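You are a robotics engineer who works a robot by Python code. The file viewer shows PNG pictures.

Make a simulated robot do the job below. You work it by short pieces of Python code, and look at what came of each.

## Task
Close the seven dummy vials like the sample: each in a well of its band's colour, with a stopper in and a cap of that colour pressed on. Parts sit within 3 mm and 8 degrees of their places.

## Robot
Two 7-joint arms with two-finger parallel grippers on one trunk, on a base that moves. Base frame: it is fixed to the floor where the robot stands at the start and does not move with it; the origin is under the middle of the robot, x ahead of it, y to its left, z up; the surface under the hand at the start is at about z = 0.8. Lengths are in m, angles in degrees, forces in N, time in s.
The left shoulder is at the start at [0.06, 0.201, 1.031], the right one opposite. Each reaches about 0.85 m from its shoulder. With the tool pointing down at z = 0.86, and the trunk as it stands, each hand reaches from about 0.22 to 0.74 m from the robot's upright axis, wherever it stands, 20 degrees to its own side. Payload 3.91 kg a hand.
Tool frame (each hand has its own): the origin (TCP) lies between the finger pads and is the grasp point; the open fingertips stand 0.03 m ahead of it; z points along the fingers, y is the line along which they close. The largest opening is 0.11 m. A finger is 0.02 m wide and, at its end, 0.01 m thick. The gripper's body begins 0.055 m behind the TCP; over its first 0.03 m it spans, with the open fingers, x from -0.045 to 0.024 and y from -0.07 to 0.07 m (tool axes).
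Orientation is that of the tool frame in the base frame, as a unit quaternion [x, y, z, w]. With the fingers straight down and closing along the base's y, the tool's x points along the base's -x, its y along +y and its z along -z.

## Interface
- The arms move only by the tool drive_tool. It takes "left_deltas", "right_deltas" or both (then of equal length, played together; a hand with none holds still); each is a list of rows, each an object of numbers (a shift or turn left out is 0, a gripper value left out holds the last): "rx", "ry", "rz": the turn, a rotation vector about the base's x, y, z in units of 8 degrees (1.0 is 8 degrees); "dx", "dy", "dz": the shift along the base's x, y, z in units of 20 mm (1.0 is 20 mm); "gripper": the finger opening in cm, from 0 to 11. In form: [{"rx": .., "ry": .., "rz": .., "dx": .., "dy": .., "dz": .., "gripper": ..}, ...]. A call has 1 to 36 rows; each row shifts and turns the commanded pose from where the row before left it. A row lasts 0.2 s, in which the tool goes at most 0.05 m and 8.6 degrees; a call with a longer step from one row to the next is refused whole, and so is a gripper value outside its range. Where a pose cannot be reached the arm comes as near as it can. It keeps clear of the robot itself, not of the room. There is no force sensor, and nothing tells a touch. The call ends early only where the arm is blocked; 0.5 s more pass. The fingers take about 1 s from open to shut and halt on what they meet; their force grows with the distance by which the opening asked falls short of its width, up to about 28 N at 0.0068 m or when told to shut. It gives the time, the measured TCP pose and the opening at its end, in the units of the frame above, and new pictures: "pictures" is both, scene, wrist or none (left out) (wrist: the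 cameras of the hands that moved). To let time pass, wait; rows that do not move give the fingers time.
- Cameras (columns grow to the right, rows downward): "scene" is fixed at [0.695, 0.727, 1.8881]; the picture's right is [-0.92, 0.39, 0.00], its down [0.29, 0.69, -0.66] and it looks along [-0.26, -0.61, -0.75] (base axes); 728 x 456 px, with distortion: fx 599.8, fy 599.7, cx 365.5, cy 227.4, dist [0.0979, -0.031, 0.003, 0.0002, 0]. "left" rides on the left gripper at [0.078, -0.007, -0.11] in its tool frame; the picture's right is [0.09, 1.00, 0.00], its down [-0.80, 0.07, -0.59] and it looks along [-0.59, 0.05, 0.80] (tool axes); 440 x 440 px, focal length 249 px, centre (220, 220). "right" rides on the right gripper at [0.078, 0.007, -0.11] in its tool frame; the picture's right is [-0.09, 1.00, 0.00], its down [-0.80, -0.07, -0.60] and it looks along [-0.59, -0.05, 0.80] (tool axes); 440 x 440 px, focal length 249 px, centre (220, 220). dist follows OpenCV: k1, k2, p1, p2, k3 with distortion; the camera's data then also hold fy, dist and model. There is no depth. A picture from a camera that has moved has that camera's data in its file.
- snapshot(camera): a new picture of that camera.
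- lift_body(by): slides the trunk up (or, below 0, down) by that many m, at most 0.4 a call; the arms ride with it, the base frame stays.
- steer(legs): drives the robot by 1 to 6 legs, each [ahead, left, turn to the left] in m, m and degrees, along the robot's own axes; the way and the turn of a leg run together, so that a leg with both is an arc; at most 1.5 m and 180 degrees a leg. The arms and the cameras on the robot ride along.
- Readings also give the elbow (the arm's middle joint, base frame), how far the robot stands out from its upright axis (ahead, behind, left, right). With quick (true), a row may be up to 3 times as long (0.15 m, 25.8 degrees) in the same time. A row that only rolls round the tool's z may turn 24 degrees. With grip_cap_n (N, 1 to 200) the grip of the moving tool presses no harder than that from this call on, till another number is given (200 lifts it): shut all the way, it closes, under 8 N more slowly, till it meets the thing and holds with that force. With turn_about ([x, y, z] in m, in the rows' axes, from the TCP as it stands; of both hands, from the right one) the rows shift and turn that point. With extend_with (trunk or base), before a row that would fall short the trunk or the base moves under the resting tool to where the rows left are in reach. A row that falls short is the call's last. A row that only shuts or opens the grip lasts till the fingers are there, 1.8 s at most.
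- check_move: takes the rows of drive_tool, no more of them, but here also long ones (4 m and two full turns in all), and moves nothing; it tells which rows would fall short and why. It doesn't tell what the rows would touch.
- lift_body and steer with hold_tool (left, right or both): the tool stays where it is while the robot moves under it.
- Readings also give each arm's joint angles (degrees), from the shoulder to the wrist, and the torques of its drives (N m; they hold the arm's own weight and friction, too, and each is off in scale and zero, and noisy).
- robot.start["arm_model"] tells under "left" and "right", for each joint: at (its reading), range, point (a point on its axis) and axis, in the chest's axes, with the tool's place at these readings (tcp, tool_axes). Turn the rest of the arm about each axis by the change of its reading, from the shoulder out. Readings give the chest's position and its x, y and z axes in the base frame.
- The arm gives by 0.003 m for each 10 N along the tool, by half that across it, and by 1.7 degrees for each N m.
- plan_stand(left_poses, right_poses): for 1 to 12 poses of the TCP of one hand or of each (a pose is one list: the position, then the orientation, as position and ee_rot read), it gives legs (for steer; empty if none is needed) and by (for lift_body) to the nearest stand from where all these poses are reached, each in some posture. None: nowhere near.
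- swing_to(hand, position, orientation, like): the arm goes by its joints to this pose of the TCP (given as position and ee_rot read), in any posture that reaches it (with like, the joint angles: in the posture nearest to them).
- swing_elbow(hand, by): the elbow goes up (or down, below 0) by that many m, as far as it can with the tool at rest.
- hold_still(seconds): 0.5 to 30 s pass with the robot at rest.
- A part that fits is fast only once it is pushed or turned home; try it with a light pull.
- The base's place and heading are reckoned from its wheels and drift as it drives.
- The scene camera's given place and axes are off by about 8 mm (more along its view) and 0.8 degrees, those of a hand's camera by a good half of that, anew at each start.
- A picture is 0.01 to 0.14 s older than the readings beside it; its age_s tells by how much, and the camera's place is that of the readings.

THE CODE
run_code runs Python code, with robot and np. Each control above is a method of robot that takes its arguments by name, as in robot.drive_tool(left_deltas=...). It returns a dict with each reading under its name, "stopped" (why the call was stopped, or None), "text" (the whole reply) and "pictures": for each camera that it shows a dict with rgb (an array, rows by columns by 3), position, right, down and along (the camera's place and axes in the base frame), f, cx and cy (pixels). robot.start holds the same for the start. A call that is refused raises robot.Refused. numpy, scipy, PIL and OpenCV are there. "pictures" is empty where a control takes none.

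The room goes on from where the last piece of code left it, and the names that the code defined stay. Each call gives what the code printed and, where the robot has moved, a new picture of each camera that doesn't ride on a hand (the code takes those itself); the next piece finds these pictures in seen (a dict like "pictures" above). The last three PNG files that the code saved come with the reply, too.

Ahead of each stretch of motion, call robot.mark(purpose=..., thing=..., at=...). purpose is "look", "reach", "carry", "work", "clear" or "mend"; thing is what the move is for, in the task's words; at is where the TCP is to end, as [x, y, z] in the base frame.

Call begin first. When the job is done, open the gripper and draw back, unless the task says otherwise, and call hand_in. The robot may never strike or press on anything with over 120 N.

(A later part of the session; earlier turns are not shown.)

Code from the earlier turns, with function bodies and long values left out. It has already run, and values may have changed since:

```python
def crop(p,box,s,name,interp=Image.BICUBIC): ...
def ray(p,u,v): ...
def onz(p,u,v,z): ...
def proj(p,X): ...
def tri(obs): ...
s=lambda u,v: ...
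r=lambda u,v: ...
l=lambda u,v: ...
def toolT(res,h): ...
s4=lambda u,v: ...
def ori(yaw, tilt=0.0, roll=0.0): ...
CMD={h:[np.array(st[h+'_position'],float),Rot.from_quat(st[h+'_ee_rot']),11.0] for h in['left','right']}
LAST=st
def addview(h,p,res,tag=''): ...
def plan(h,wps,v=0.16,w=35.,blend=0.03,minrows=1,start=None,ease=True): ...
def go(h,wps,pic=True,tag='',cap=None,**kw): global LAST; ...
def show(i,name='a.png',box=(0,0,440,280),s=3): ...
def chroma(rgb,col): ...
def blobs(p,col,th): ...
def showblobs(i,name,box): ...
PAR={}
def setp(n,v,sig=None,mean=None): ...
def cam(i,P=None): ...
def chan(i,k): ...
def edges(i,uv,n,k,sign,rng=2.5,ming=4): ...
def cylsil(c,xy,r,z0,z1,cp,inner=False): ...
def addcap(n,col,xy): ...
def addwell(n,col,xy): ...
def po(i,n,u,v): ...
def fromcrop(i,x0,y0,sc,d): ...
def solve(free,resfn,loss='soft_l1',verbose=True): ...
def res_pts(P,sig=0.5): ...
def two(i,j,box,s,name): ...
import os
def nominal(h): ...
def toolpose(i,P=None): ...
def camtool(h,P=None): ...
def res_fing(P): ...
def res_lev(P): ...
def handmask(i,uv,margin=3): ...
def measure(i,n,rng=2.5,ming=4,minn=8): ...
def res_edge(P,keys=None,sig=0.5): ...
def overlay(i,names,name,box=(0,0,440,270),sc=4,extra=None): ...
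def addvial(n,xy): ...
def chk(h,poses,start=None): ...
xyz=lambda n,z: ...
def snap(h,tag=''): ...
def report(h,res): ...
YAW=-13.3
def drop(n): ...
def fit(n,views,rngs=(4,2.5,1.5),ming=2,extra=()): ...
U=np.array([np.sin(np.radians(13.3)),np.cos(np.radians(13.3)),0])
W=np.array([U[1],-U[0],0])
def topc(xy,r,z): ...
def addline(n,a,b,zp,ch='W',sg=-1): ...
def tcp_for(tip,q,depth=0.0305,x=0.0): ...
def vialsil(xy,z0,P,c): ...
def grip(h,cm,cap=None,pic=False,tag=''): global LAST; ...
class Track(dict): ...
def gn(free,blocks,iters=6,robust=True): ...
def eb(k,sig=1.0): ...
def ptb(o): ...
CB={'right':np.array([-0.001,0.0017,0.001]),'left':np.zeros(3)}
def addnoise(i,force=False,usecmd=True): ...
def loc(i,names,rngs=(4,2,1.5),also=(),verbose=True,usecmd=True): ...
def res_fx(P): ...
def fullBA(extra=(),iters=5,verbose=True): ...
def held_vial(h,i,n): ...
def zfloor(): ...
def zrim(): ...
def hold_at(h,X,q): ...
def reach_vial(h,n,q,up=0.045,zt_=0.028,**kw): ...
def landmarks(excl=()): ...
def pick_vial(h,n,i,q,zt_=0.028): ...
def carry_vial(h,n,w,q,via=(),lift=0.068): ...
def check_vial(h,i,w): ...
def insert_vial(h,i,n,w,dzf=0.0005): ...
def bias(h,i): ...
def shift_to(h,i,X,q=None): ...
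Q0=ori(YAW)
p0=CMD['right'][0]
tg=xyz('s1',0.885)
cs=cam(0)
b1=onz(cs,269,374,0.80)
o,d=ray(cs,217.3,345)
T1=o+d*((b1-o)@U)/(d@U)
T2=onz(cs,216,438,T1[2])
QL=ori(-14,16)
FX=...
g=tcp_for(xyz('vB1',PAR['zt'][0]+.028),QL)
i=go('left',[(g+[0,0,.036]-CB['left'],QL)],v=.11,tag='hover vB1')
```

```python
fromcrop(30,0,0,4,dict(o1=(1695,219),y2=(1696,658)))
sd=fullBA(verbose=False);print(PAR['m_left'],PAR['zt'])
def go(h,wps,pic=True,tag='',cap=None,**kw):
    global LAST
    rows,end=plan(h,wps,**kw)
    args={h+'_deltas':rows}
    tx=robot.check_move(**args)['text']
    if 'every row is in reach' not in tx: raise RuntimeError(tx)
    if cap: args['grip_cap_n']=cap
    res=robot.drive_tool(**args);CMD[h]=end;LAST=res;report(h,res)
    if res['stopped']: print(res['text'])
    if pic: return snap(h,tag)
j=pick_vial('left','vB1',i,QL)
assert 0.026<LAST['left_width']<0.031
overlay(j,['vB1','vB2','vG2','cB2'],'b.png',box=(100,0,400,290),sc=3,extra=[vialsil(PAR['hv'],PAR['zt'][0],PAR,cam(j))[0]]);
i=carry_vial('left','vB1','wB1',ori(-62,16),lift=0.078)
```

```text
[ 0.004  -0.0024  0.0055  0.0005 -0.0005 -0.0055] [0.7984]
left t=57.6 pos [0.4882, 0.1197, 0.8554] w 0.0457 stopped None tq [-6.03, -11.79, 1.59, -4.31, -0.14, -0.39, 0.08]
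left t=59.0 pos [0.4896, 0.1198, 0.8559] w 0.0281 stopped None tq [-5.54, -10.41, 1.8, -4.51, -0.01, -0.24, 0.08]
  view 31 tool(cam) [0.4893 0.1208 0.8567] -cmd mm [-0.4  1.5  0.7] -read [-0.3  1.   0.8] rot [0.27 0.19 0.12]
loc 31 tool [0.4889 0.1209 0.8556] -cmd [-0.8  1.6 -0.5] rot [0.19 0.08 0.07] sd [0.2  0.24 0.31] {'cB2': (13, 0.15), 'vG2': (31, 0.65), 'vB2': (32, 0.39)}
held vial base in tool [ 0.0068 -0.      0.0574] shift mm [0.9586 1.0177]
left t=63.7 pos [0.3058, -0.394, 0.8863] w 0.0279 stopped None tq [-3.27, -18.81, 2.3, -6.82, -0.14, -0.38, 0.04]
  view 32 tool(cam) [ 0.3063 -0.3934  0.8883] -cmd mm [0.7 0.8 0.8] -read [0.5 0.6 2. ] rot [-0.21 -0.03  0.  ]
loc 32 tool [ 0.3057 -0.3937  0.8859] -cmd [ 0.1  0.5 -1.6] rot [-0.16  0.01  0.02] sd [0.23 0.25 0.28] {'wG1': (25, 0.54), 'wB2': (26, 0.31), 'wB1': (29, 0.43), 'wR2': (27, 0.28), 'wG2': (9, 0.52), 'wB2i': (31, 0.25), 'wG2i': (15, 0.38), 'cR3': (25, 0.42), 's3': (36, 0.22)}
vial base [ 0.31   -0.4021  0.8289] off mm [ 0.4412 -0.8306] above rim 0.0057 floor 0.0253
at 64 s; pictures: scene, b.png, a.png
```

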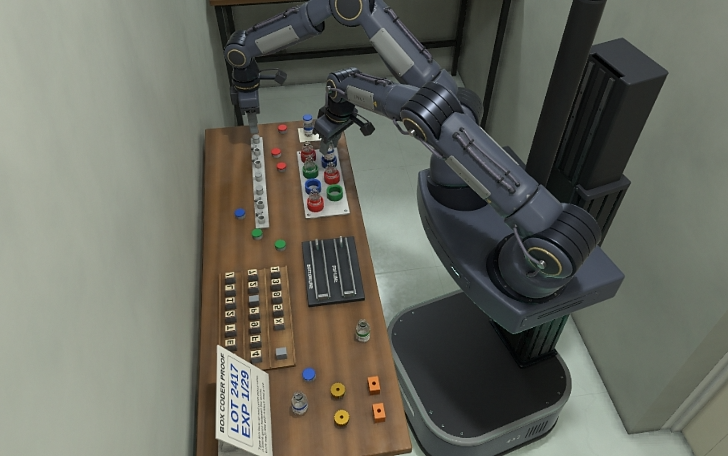

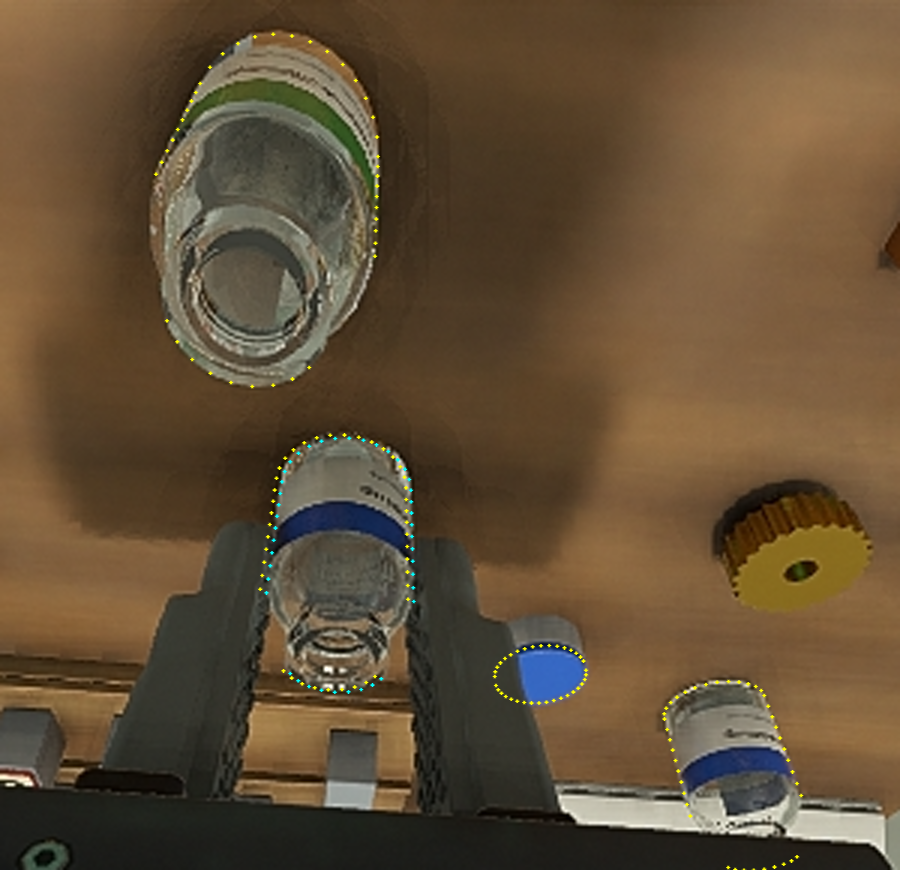

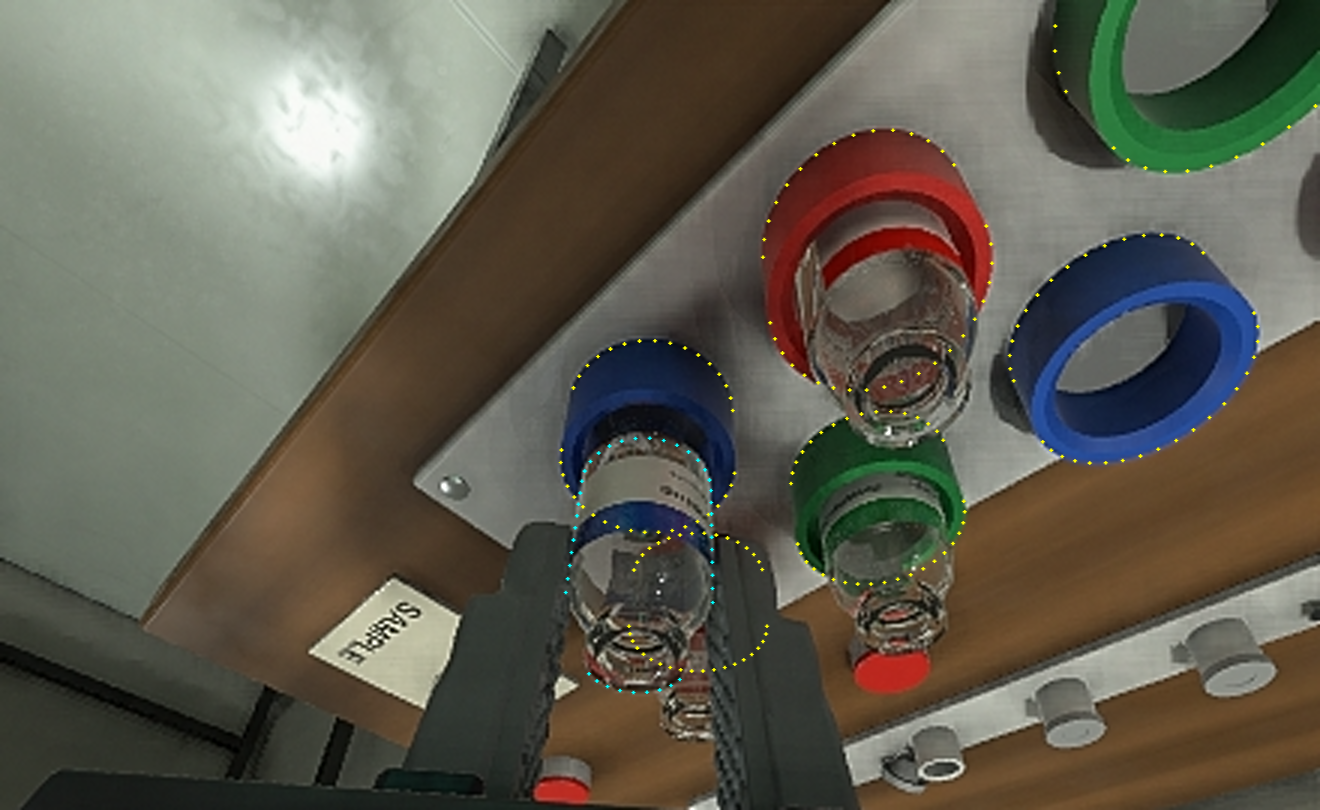

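```python
CB['left']=np.array([-0.0004,0.0009,-0.0006])
j=insert_vial('left',i,'vB1','wB1',dzf=0.0)
two(j-1,j,(175,120,255,240),6,'b.png');os.remove('t.png')
i=reach_vial('left','vB2',QL,up=0.06)
loc(i,landmarks(['vB2']));print(PAR['vB2']);fit('vB2',[i])
overlay(i,['vB2','cB2','vG2'],'c.png',sc=3,box=(0,0,440,290));
```

```text
left t=65.3 pos [0.3046, -0.3936, 0.862] w 0.0279 stopped None tq [-2.71, -15.34, 1.56, -4.05, 0.08, 0.36, 0.07]
  view 33 tool(cam) [ 0.305  -0.3919  0.8619] -cmd mm [-0.1  1.5  0.6] -read [ 0.4  1.7 -0.1] rot [-0.66 -0.15 -0.01]
loc 33 tool [ 0.3057 -0.3937  0.8608] -cmd [ 0.6 -0.2 -0.4] rot [-0.38 -0.07  0.04] sd [0.23 0.25 0.28] {'wG1': (17, 0.67), 'wB2': (31, 0.35), 'wB1': (16, 0.34), 'wR2': (30, 0.48), 'wB2i': (29, 0.24), 'wG2i': (13, 0.23), 'cR3': (10, 0.57)}
vial base [ 0.3101 -0.4022  0.8038] off mm [ 0.5786 -0.9539] above rim -0.0194 floor 0.0002
left t=66.1 pos [0.3047, -0.3909, 0.8598] w 0.0456 stopped None tq [-3.7, -18.17, 2.62, -6.86, 0.0, -0.21, -0.03]
  view 34 tool(cam) [ 0.304  -0.3925  0.8596] -cmd mm [-1.   1.  -1.7] -read [-0.7 -1.6 -0.2] rot [-0.03  0.14  0.02]
left t=71.4 pos [0.5892, 0.2218, 0.8911] w 0.0456 stopped None tq [-7.08, -14.74, 2.94, -5.34, 0.0, -0.39, 0.1]
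  view 35 tool(cam) [0.5884 0.2224 0.8901] -cmd mm [-2.   2.6 -2.2] -read [-0.8  0.6 -1. ] rot [ 0.28 -0.04 -0.  ]
loc 35 tool [0.5889 0.2223 0.8901] -cmd [-1.4  2.5 -2.2] rot [0.2  0.   0.01] sd [0.41 0.43 0.64] {'cB2': (36, 0.12)}
[0.5981 0.2187]
vB2 [0.599 0.219] sd [0.0002 0.0001] n [31] rms 0.39
at 71 s; pictures: scene, a.png, b.png, c.png
```

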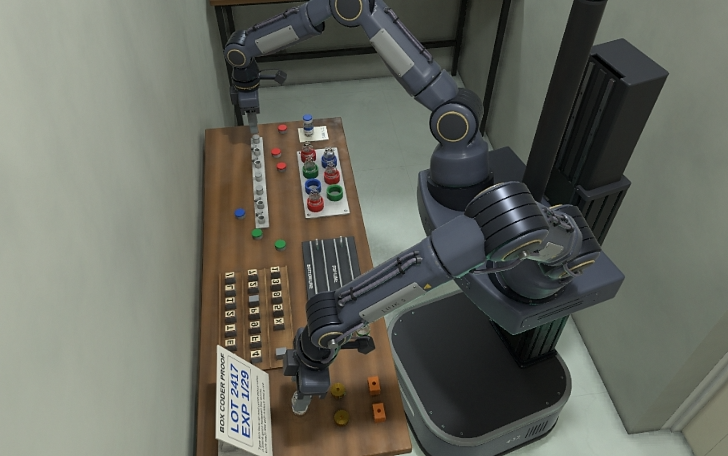

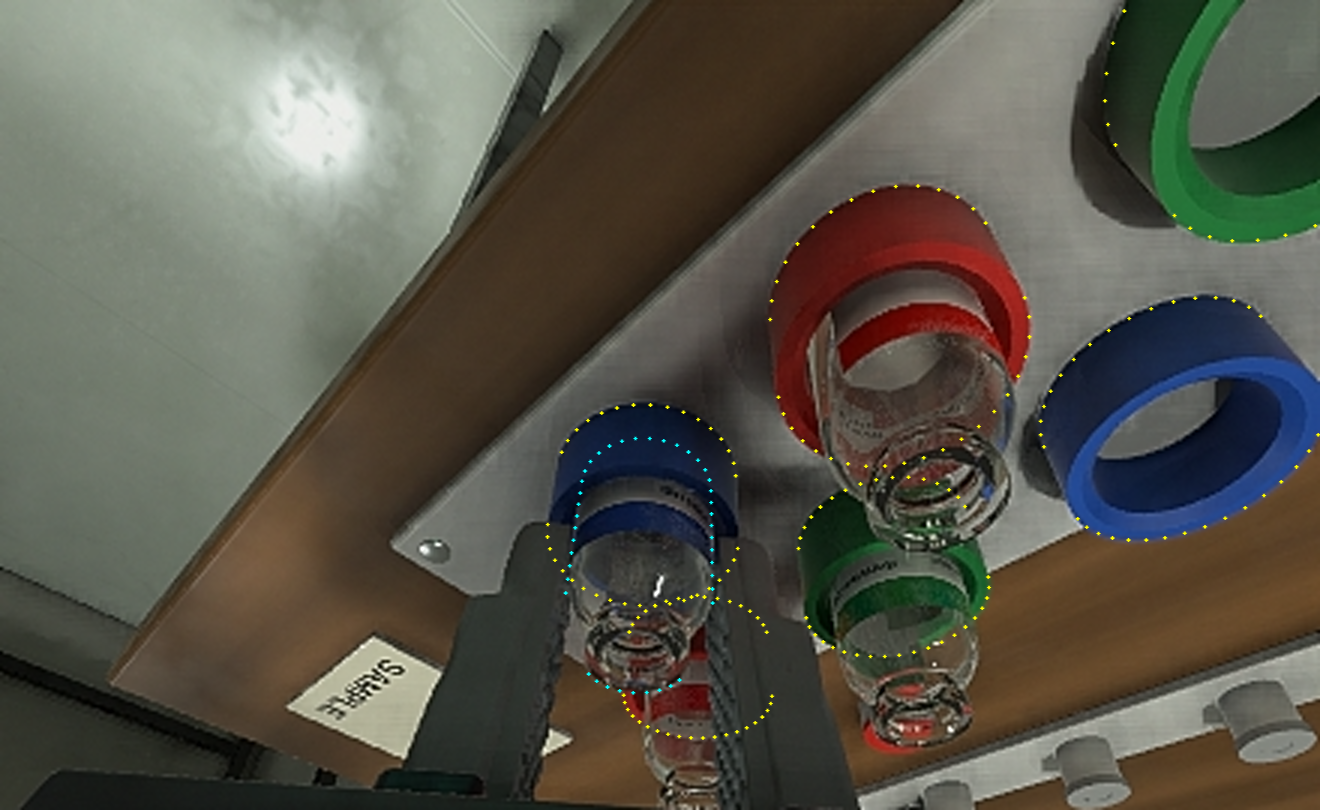

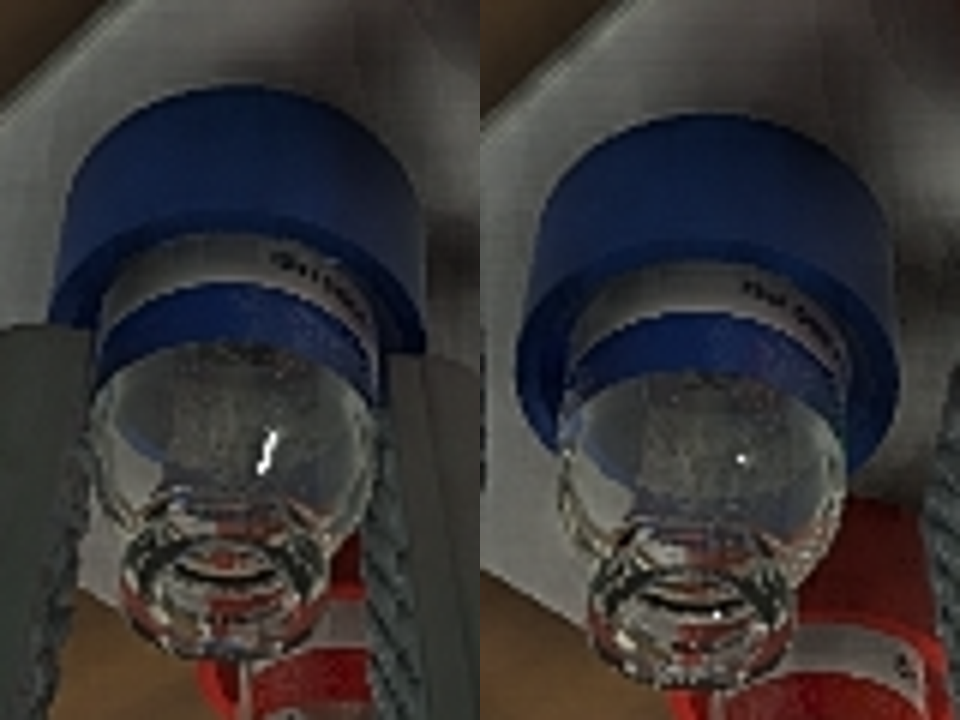

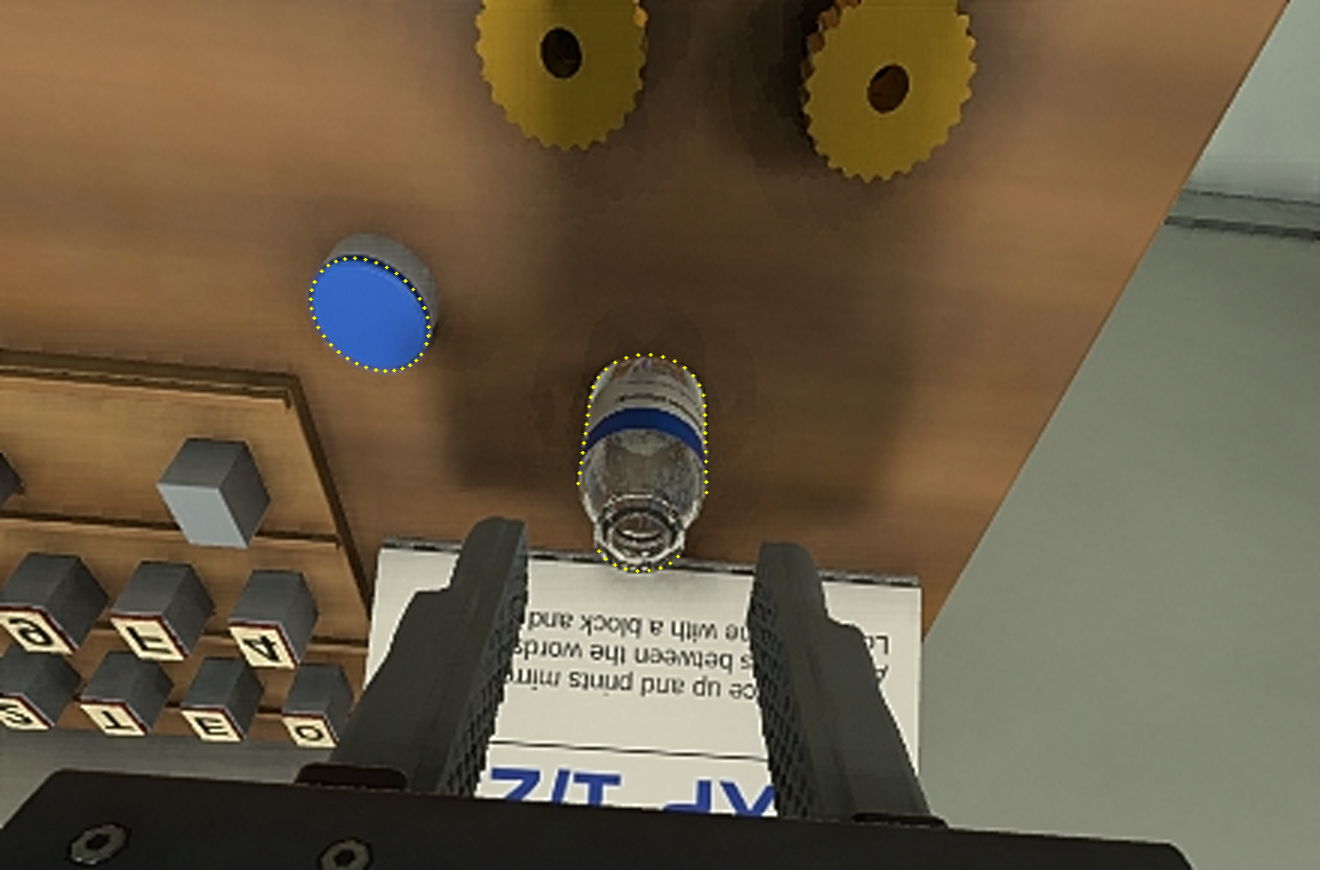

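```python
CB['left']=np.array([-0.0004,0.0009,-0.0018])
j=pick_vial('left','vB2',i,QL)
assert 0.026<LAST['left_width']<0.031
i=carry_vial('left','vB2','wB2',ori(-52,16),lift=0.08)
```

```text
left t=72.8 pos [0.5915, 0.2197, 0.8569] w 0.0456 stopped None tq [-6.21, -14.25, 3.12, -5.8, 0.12, -0.36, -0.01]
left t=74.4 pos [0.5919, 0.2193, 0.8571] w 0.0281 stopped None tq [-6.88, -13.66, 2.85, -4.69, 0.12, -0.26, 0.07]
  view 36 tool(cam) [0.5907 0.2199 0.8567] -cmd mm [-1.5  1.3 -0.8] -read [-1.2  0.6 -0.4] rot [ 0.46 -0.02 -0.07]
loc 36 tool [0.5924 0.2198 0.8562] -cmd [ 0.2  1.2 -1.3] rot [ 0.26 -0.03 -0.  ] sd [0.39 0.42 0.57] {'cB2': (36, 0.28)}
held vial base in tool [0.0078 0.0001 0.0579] shift mm [ 1.7272 -0.9451]
left t=79.5 pos [0.3753, -0.3201, 0.8881] w 0.0281 stopped None tq [-4.78, -17.96, 2.12, -6.32, -0.14, -0.39, 0.05]
  view 37 tool(cam) [ 0.3745 -0.3187  0.8867] -cmd mm [-1.9  1.5 -3. ] -read [-0.8  1.4 -1.4] rot [-0.08  0.13  0.41]
loc 37 tool [ 0.3762 -0.3198  0.8876] -cmd [-0.3  0.5 -2.1] rot [-0.24  0.15  0.34] sd [0.16 0.19 0.23] {'wR1': (28, 0.55), 'wG1': (20, 0.33), 'wB2': (29, 0.5), 'wR3': (28, 0.27), 'wB1': (23, 0.58), 'wR2': (30, 0.52), 'wG2': (29, 0.36), 'wG2i': (25, 0.56), 'cR3': (10, 0.23), 'cB1': (36, 0.16), 'cG1': (20, 0.5), 's3': (20, 0.24), 's6': (36, 0.16), 's7': (36, 0.26)}
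vial base [ 0.3813 -0.3266  0.8299] off mm [-0.0105 -0.6206] above rim 0.0067 floor 0.0263
at 80 s; pictures: scene, a.png
```

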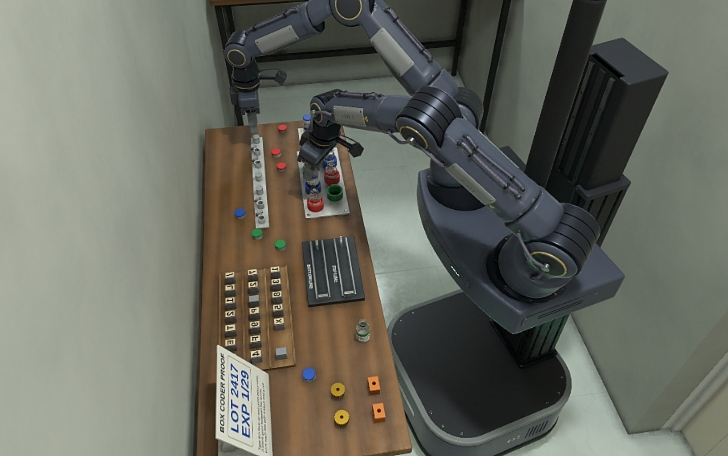

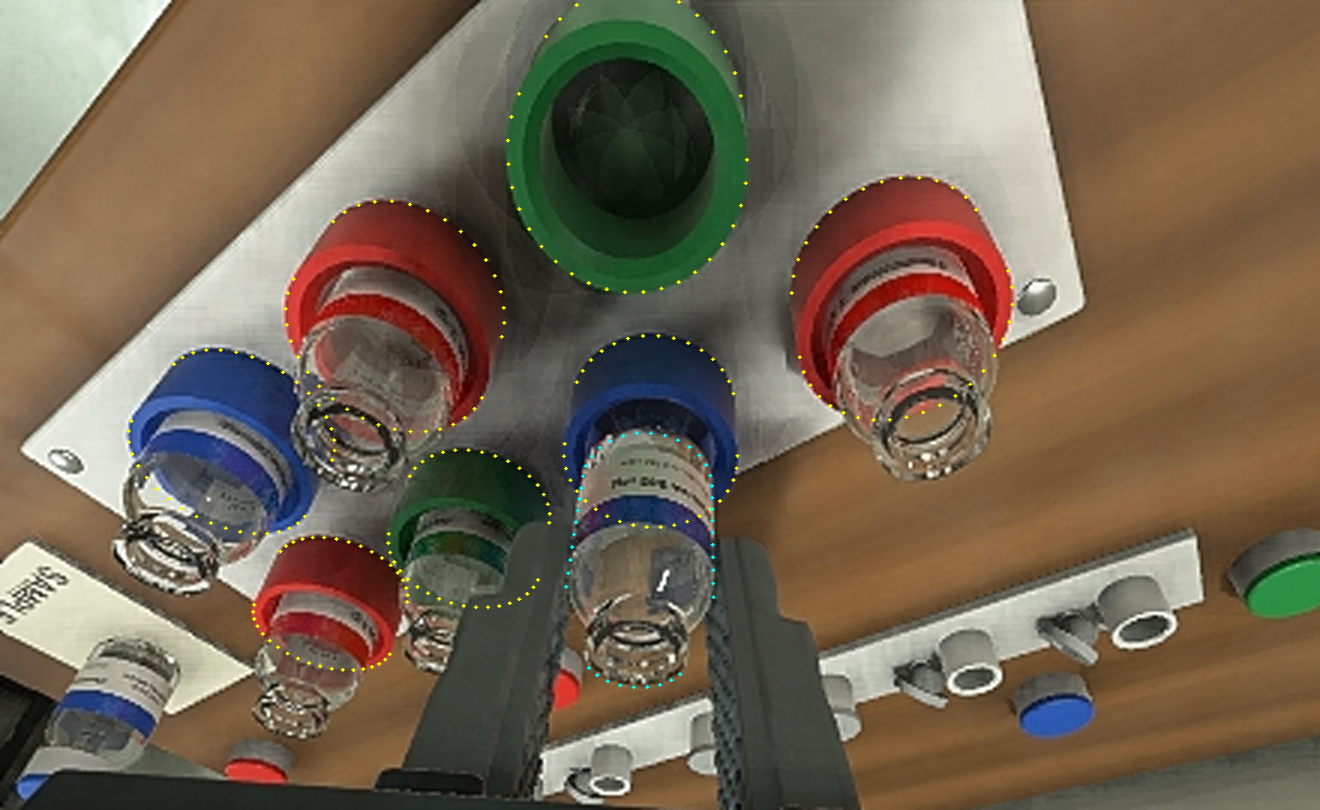

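```python
j=insert_vial('left',i,'vB2','wB2',dzf=0.0003)
two(j-1,j,(175,120,255,240),6,'b.png');os.remove('t.png')
QL2=ori(-25,16)
i=reach_vial('left','vG2',QL2,up=0.06)
loc(i,landmarks(['vG2']));print(PAR['vG2']);fit('vG2',[i])
overlay(i,['cB2','vG2'],'c.png',sc=3,box=(0,0,440,290));
```

```text
left t=81.2 pos [0.3761, -0.3192, 0.8634] w 0.0281 stopped None tq [-5.05, -16.34, 3.06, -5.11, 0.42, 0.13, 0.05]
  view 38 tool(cam) [ 0.3761 -0.3197  0.8618] -cmd mm [-0.4 -0.1 -1.6] -read [-0.  -0.5 -1.6] rot [-0.35 -0.08  0.36]
loc 38 tool [ 0.3766 -0.3198  0.862 ] -cmd [ 0.2 -0.1 -1.5] rot [-0.37 -0.02  0.36] sd [0.13 0.16 0.21] {'wR1': (26, 0.58), 'wG1': (14, 0.57), 'wB2': (17, 0.51), 'wR3': (26, 0.33), 'wB1': (25, 0.63), 'wR2': (26, 0.47), 'wG2': (36, 0.37), 'wG2i': (23, 0.55), 'cR3': (11, 0.21), 'cB1': (36, 0.22), 'cG1': (10, 0.79), 's6': (36, 0.15), 's7': (36, 0.2)}
vial base [ 0.382  -0.3267  0.8042] off mm [ 0.632  -0.7663] above rim -0.0189 floor 0.0006
left t=82.0 pos [0.3743, -0.3199, 0.8609] w 0.0459 stopped None tq [-3.92, -17.11, 2.81, -6.53, 0.03, -0.21, -0.03]
  view 39 tool(cam) [ 0.3747 -0.3193  0.8616] -cmd mm [-1.8  0.3 -1.8] -read [0.4 0.6 0.7] rot [ 0.25 -0.25  0.28]
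left t=86.1 pos [0.4214, 0.1236, 0.8909] w 0.0459 stopped None tq [-4.74, -8.78, 2.1, -4.7, -0.09, -0.31, 0.09]
  view 40 tool(cam) [0.4211 0.1255 0.8923] -cmd mm [-1.7  2.3 -1.2] -read [-0.3  1.9  1.4] rot [-0.04 -0.08 -0.17]
loc 40 tool [0.4208 0.1246 0.8916] -cmd [-2.   1.4 -2. ] rot [-0.03 -0.   -0.09] sd [0.66 0.52 0.57] {'cB2': (8, 0.35), 'cG2': (11, 0.45)}
[0.43   0.1206]
vG2 [0.4308 0.1203] sd [0.0001 0.0001] n [40] rms 0.37
at 86 s; pictures: scene, a.png, b.png, c.png
```

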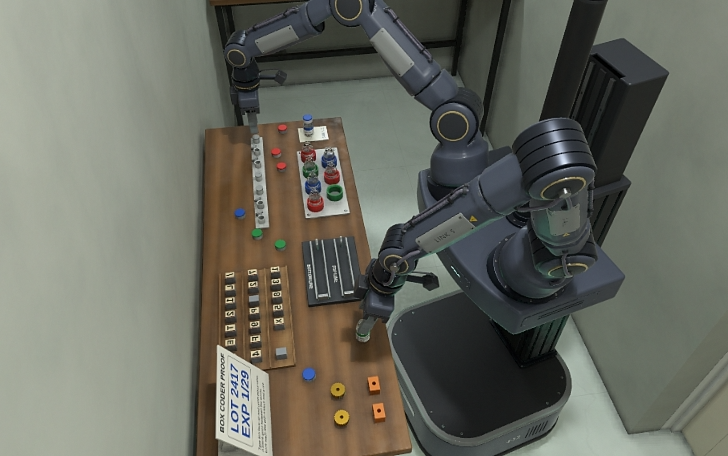

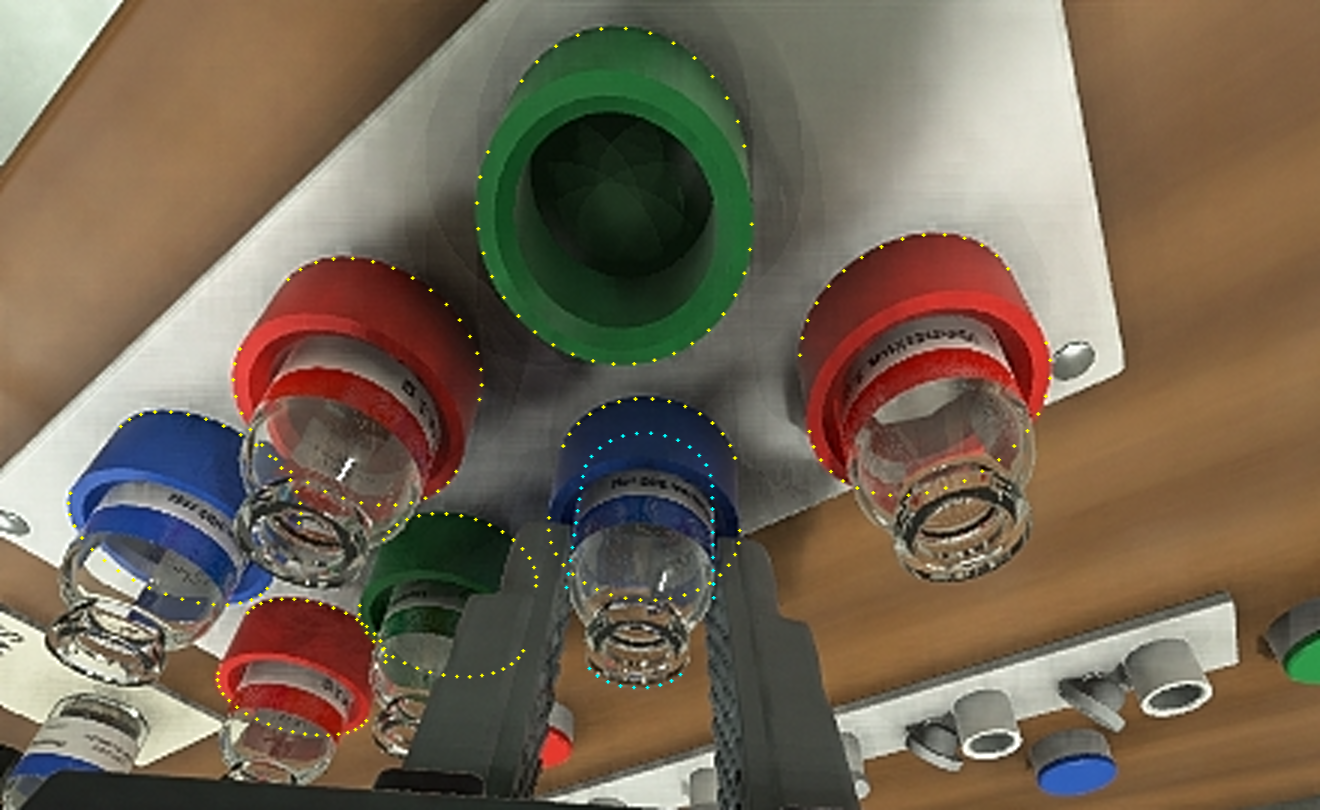

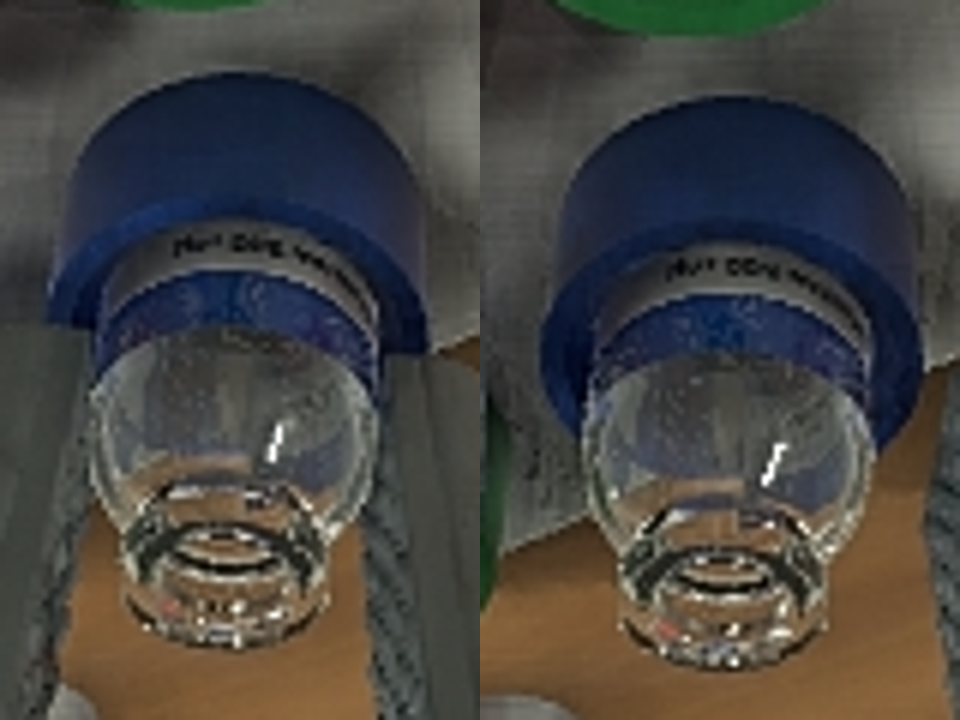

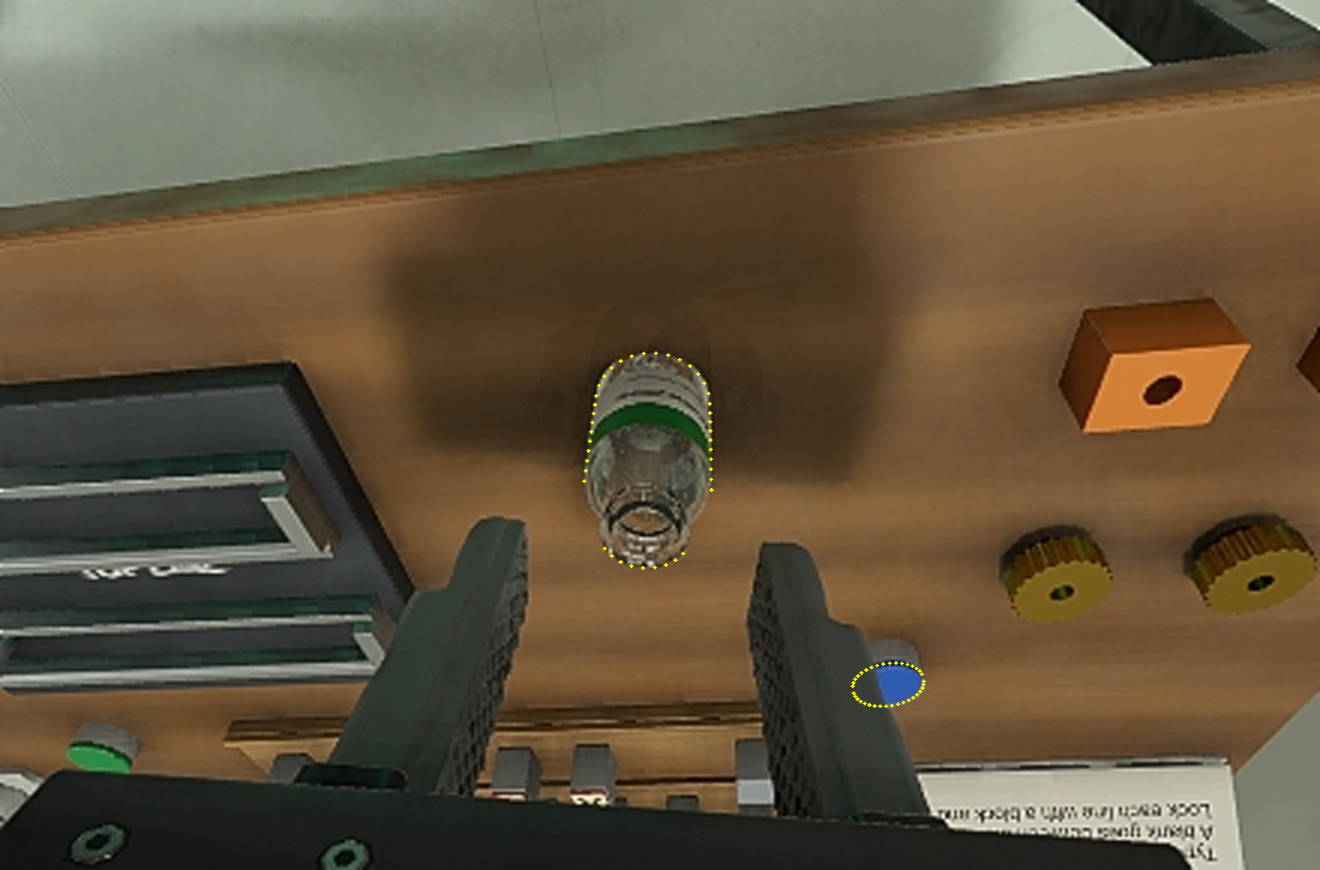

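```python
j=pick_vial('left','vG2',i,QL2)
assert 0.026<LAST['left_width']<0.031
i=carry_vial('left','vG2','wG2',ori(-52,16),lift=0.075)
```

```text
left t=87.6 pos [0.4236, 0.1222, 0.8572] w 0.0459 stopped None tq [-4.94, -9.25, 1.51, -4.09, -0.14, -0.39, 0.06]
left t=88.9 pos [0.4236, 0.1222, 0.8583] w 0.028 stopped None tq [-4.01, -9.15, 2.22, -4.16, 0.11, -0.23, -0.05]
  view 41 tool(cam) [0.4219 0.1216 0.8592] -cmd mm [-3.2 -0.8  1.6] -read [-1.7 -0.6  0.9] rot [0.09 0.01 0.31]
loc 41 tool [0.4233 0.1225 0.8574] -cmd [-1.9  0.  -0.2] rot [0.06 0.02 0.18] sd [0.73 0.49 0.55] {'cB2': (24, 0.14)}
held vial base in tool [0.0081 0.0002 0.059 ] shift mm [ 0.2107 -1.1036]
left t=93.1 pos [0.3301, -0.2785, 0.8906] w 0.028 stopped None tq [-3.46, -16.17, 2.34, -5.81, -0.21, -0.38, -0.02]
  view 42 tool(cam) [ 0.3295 -0.2786  0.8899] -cmd mm [-3.3  0.3 -1. ] -read [-0.6 -0.1 -0.7] rot [-0.08 -0.13  0.18]
loc 42 tool [ 0.3309 -0.279   0.8897] -cmd [-1.9 -0.  -1.2] rot [-0.13  0.05  0.25] sd [0.22 0.27 0.33] {'wR1': (11, 0.84), 'wB2': (14, 1.02), 'wR3': (30, 0.53), 'wB1': (28, 0.5), 'wR2': (21, 0.38), 'wG2': (29, 0.37), 'cR3': (27, 0.22), 'cB1': (36, 0.17), 'cG1': (36, 0.41), 's6': (36, 0.2), 's7': (36, 0.18)}
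vial base [ 0.3362 -0.2856  0.8308] off mm [-1.5478 -1.0475] above rim 0.0076 floor 0.0272
at 93 s; pictures: scene, a.png
```

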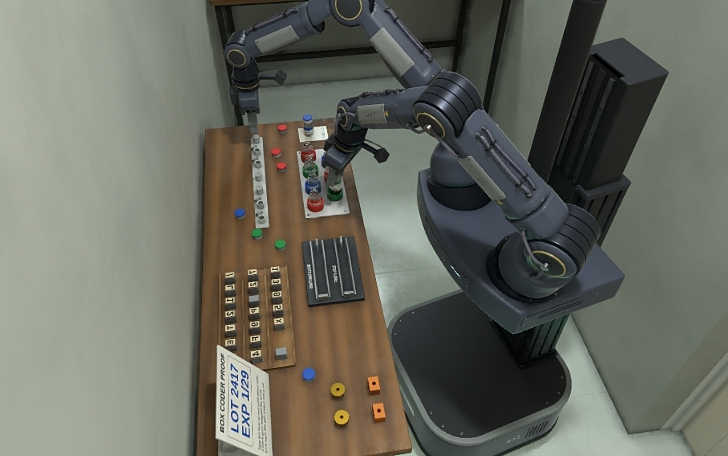

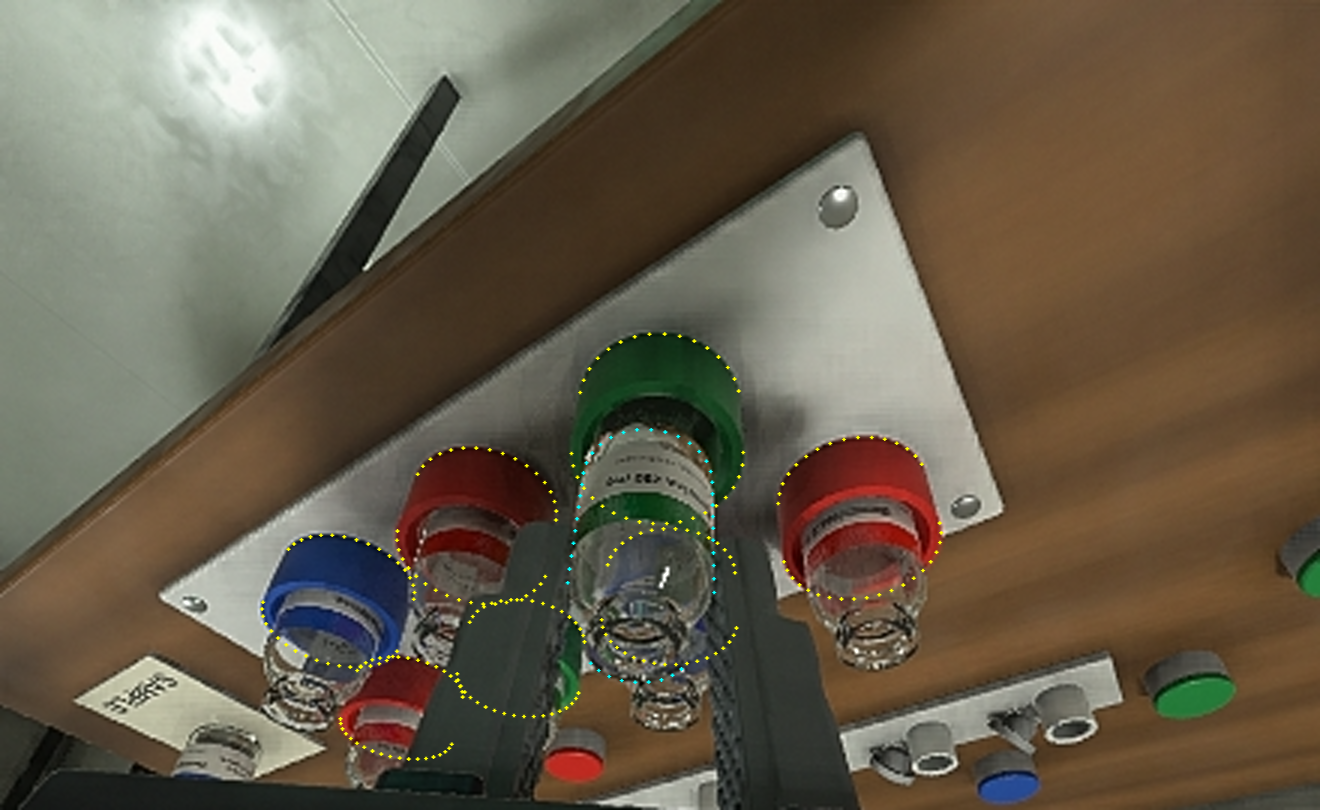

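```python
j=insert_vial('left',i,'vG2','wG2',dzf=0.0006)
two(j-1,j,(175,120,255,240),6,'b.png');os.remove('t.png')
p0=CMD['left'][0];tg=xyz('cB2',0.885)
robot.mark(purpose='reach',thing='blue cap',at=list(tg))
i=go('left',[(p0+[0,0,.06],),(np.r_[tg[:2],p0[2]+.06],ori(-14),3.8),(tg,)],v=[.1,.2,.08],blend=.025,tag='hover cB2')
loc(i,landmarks())
overlay(i,['cB2'],'c.png',sc=3,box=(0,0,440,290));
```

```text
left t=94.8 pos [0.3321, -0.2782, 0.864] w 0.028 stopped None tq [-3.95, -15.05, 1.53, -4.33, -0.17, 0.17, 0.05]
  view 43 tool(cam) [ 0.3325 -0.278   0.8647] -cmd mm [-1.9 -0.  -0.2] -read [0.4 0.2 0.7] rot [-0.4  -0.16  0.21]
loc 43 tool [ 0.3336 -0.2788  0.8641] -cmd [-0.7 -0.9 -0.8] rot [-0.3   0.03  0.26] sd [0.23 0.29 0.32] {'wB2': (9, 0.73), 'wR3': (24, 0.35), 'wB1': (26, 0.43), 'wR2': (17, 0.44), 'wG2': (17, 0.42), 'cG1': (36, 0.51), 's7': (36, 0.28)}
vial base [ 0.3389 -0.2856  0.8052] off mm [ 1.2153 -1.0253] above rim -0.0180 floor 0.0016
Traceback (most recent call last):
  File "code39", line 2, in <module>
    j=insert_vial('left',i,'vG2','wG2',dzf=0.0006)
  File "code26", line 6, in insert_vial
    assert B[2]-zfloor()<0.0028 and np.linalg.norm(B[:2]-PAR[w])<0.0015
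           ^^^^^^^^^^^^^^^^^^^^^^^^^^^^^^^^^^^^^^^^^^^^^^^^^^^^^^^^^^^^
AssertionError
at 95 s; pictures: scene, a.png
```

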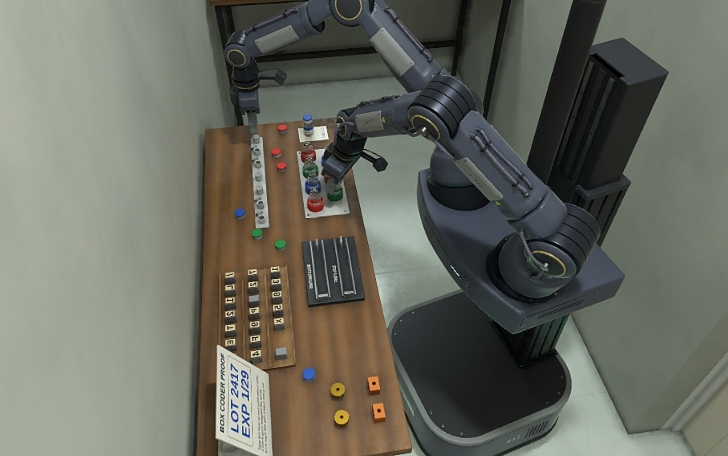

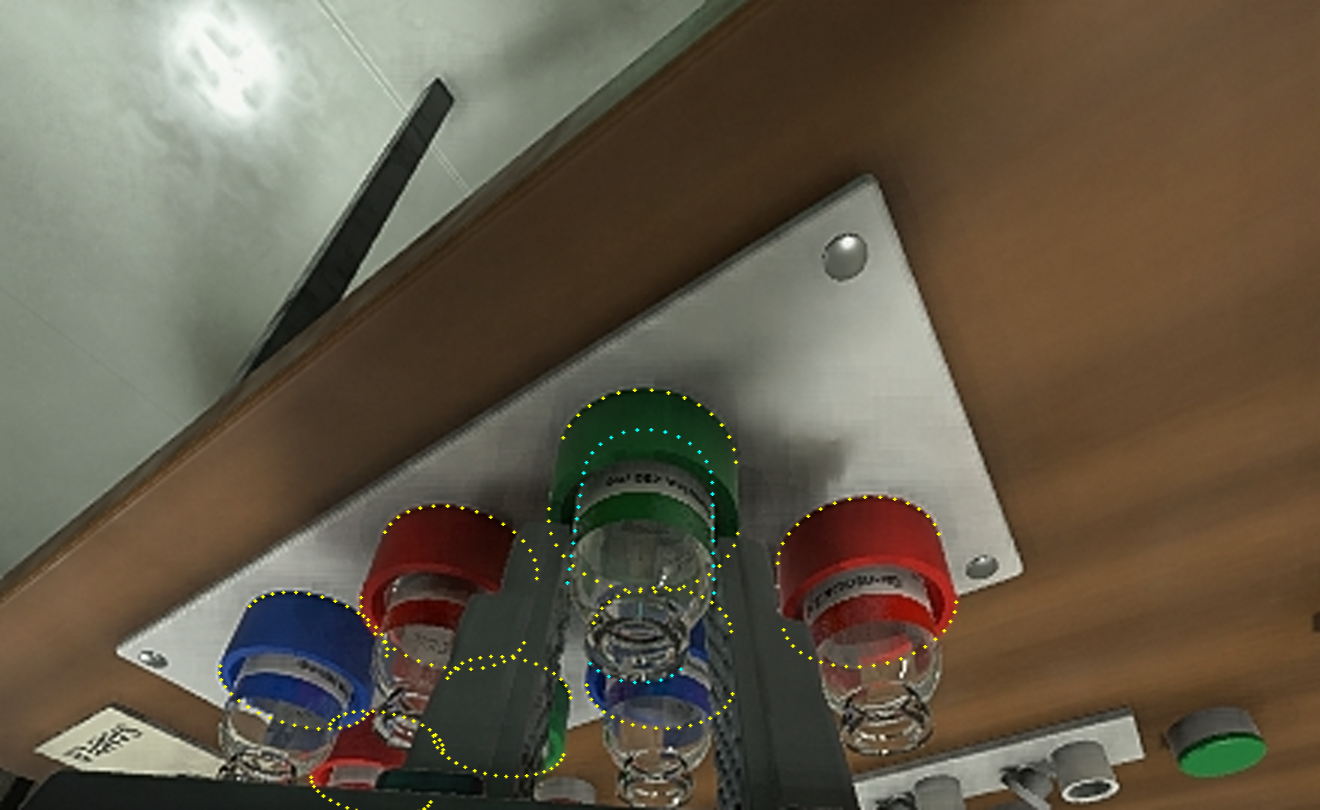

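```python
robot.mark(purpose='clear',thing='green vial',at=list(CMD['left'][0]+[0,0,.05]))
j=grip('left',4.6,pic=True,tag='released wG2');loc(j,landmarks())
two(j-1,j,(175,120,255,240),6,'b.png');os.remove('t.png')
p0=CMD['left'][0];tg=xyz('cB2',0.885)
robot.mark(purpose='reach',thing='blue cap',at=list(tg))
i=go('left',[(p0+[0,0,.06],),(np.r_[tg[:2],p0[2]+.06],ori(-14),3.8),(tg,)],v=[.1,.2,.08],blend=.025,tag='hover cB2')
loc(i,landmarks())
overlay(i,['cB2'],'c.png',sc=3,box=(0,0,440,290));
```

```text
left t=95.6 pos [0.3326, -0.2777, 0.8642] w 0.0458 stopped None tq [-4.03, -15.35, 2.67, -6.11, -0.07, -0.18, 0.02]
  view 44 tool(cam) [ 0.332  -0.2792  0.8647] -cmd mm [-2.3 -1.2 -0.3] -read [-0.6 -1.5  0.5] rot [ 0.11 -0.28  0.25]
loc 44 tool [ 0.334  -0.2781  0.8635] -cmd [-0.4 -0.2 -1.4] rot [ 0.07 -0.17  0.22] sd [0.22 0.28 0.32] {'wG1': (14, 0.4), 'wB2': (19, 0.53), 'wR3': (19, 0.38), 'wB1': (20, 0.31), 'wR2': (11, 0.2), 'wG2': (26, 0.39), 'cG1': (36, 0.49), 's7': (36, 0.24)}
left t=100.0 pos [0.5617, 0.1639, 0.886] w 0.0376 stopped None tq [-6.54, -14.91, 2.68, -5.47, 0.04, -0.07, -0.04]
  view 45 tool(cam) [0.5594 0.1648 0.8868] -cmd mm [-2.9  1.7  1.8] -read [-2.3  0.9  0.8] rot [ 0.13 -0.21  0.33]
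loc 45 tool [0.562  0.1635 0.8857] -cmd [-0.3  0.4  0.7] rot [ 0.05 -0.16  0.16] sd [0.43 0.36 0.7 ] {'cB2': (36, 0.13)}
at 100 s; pictures: scene, b.png, c.png
```

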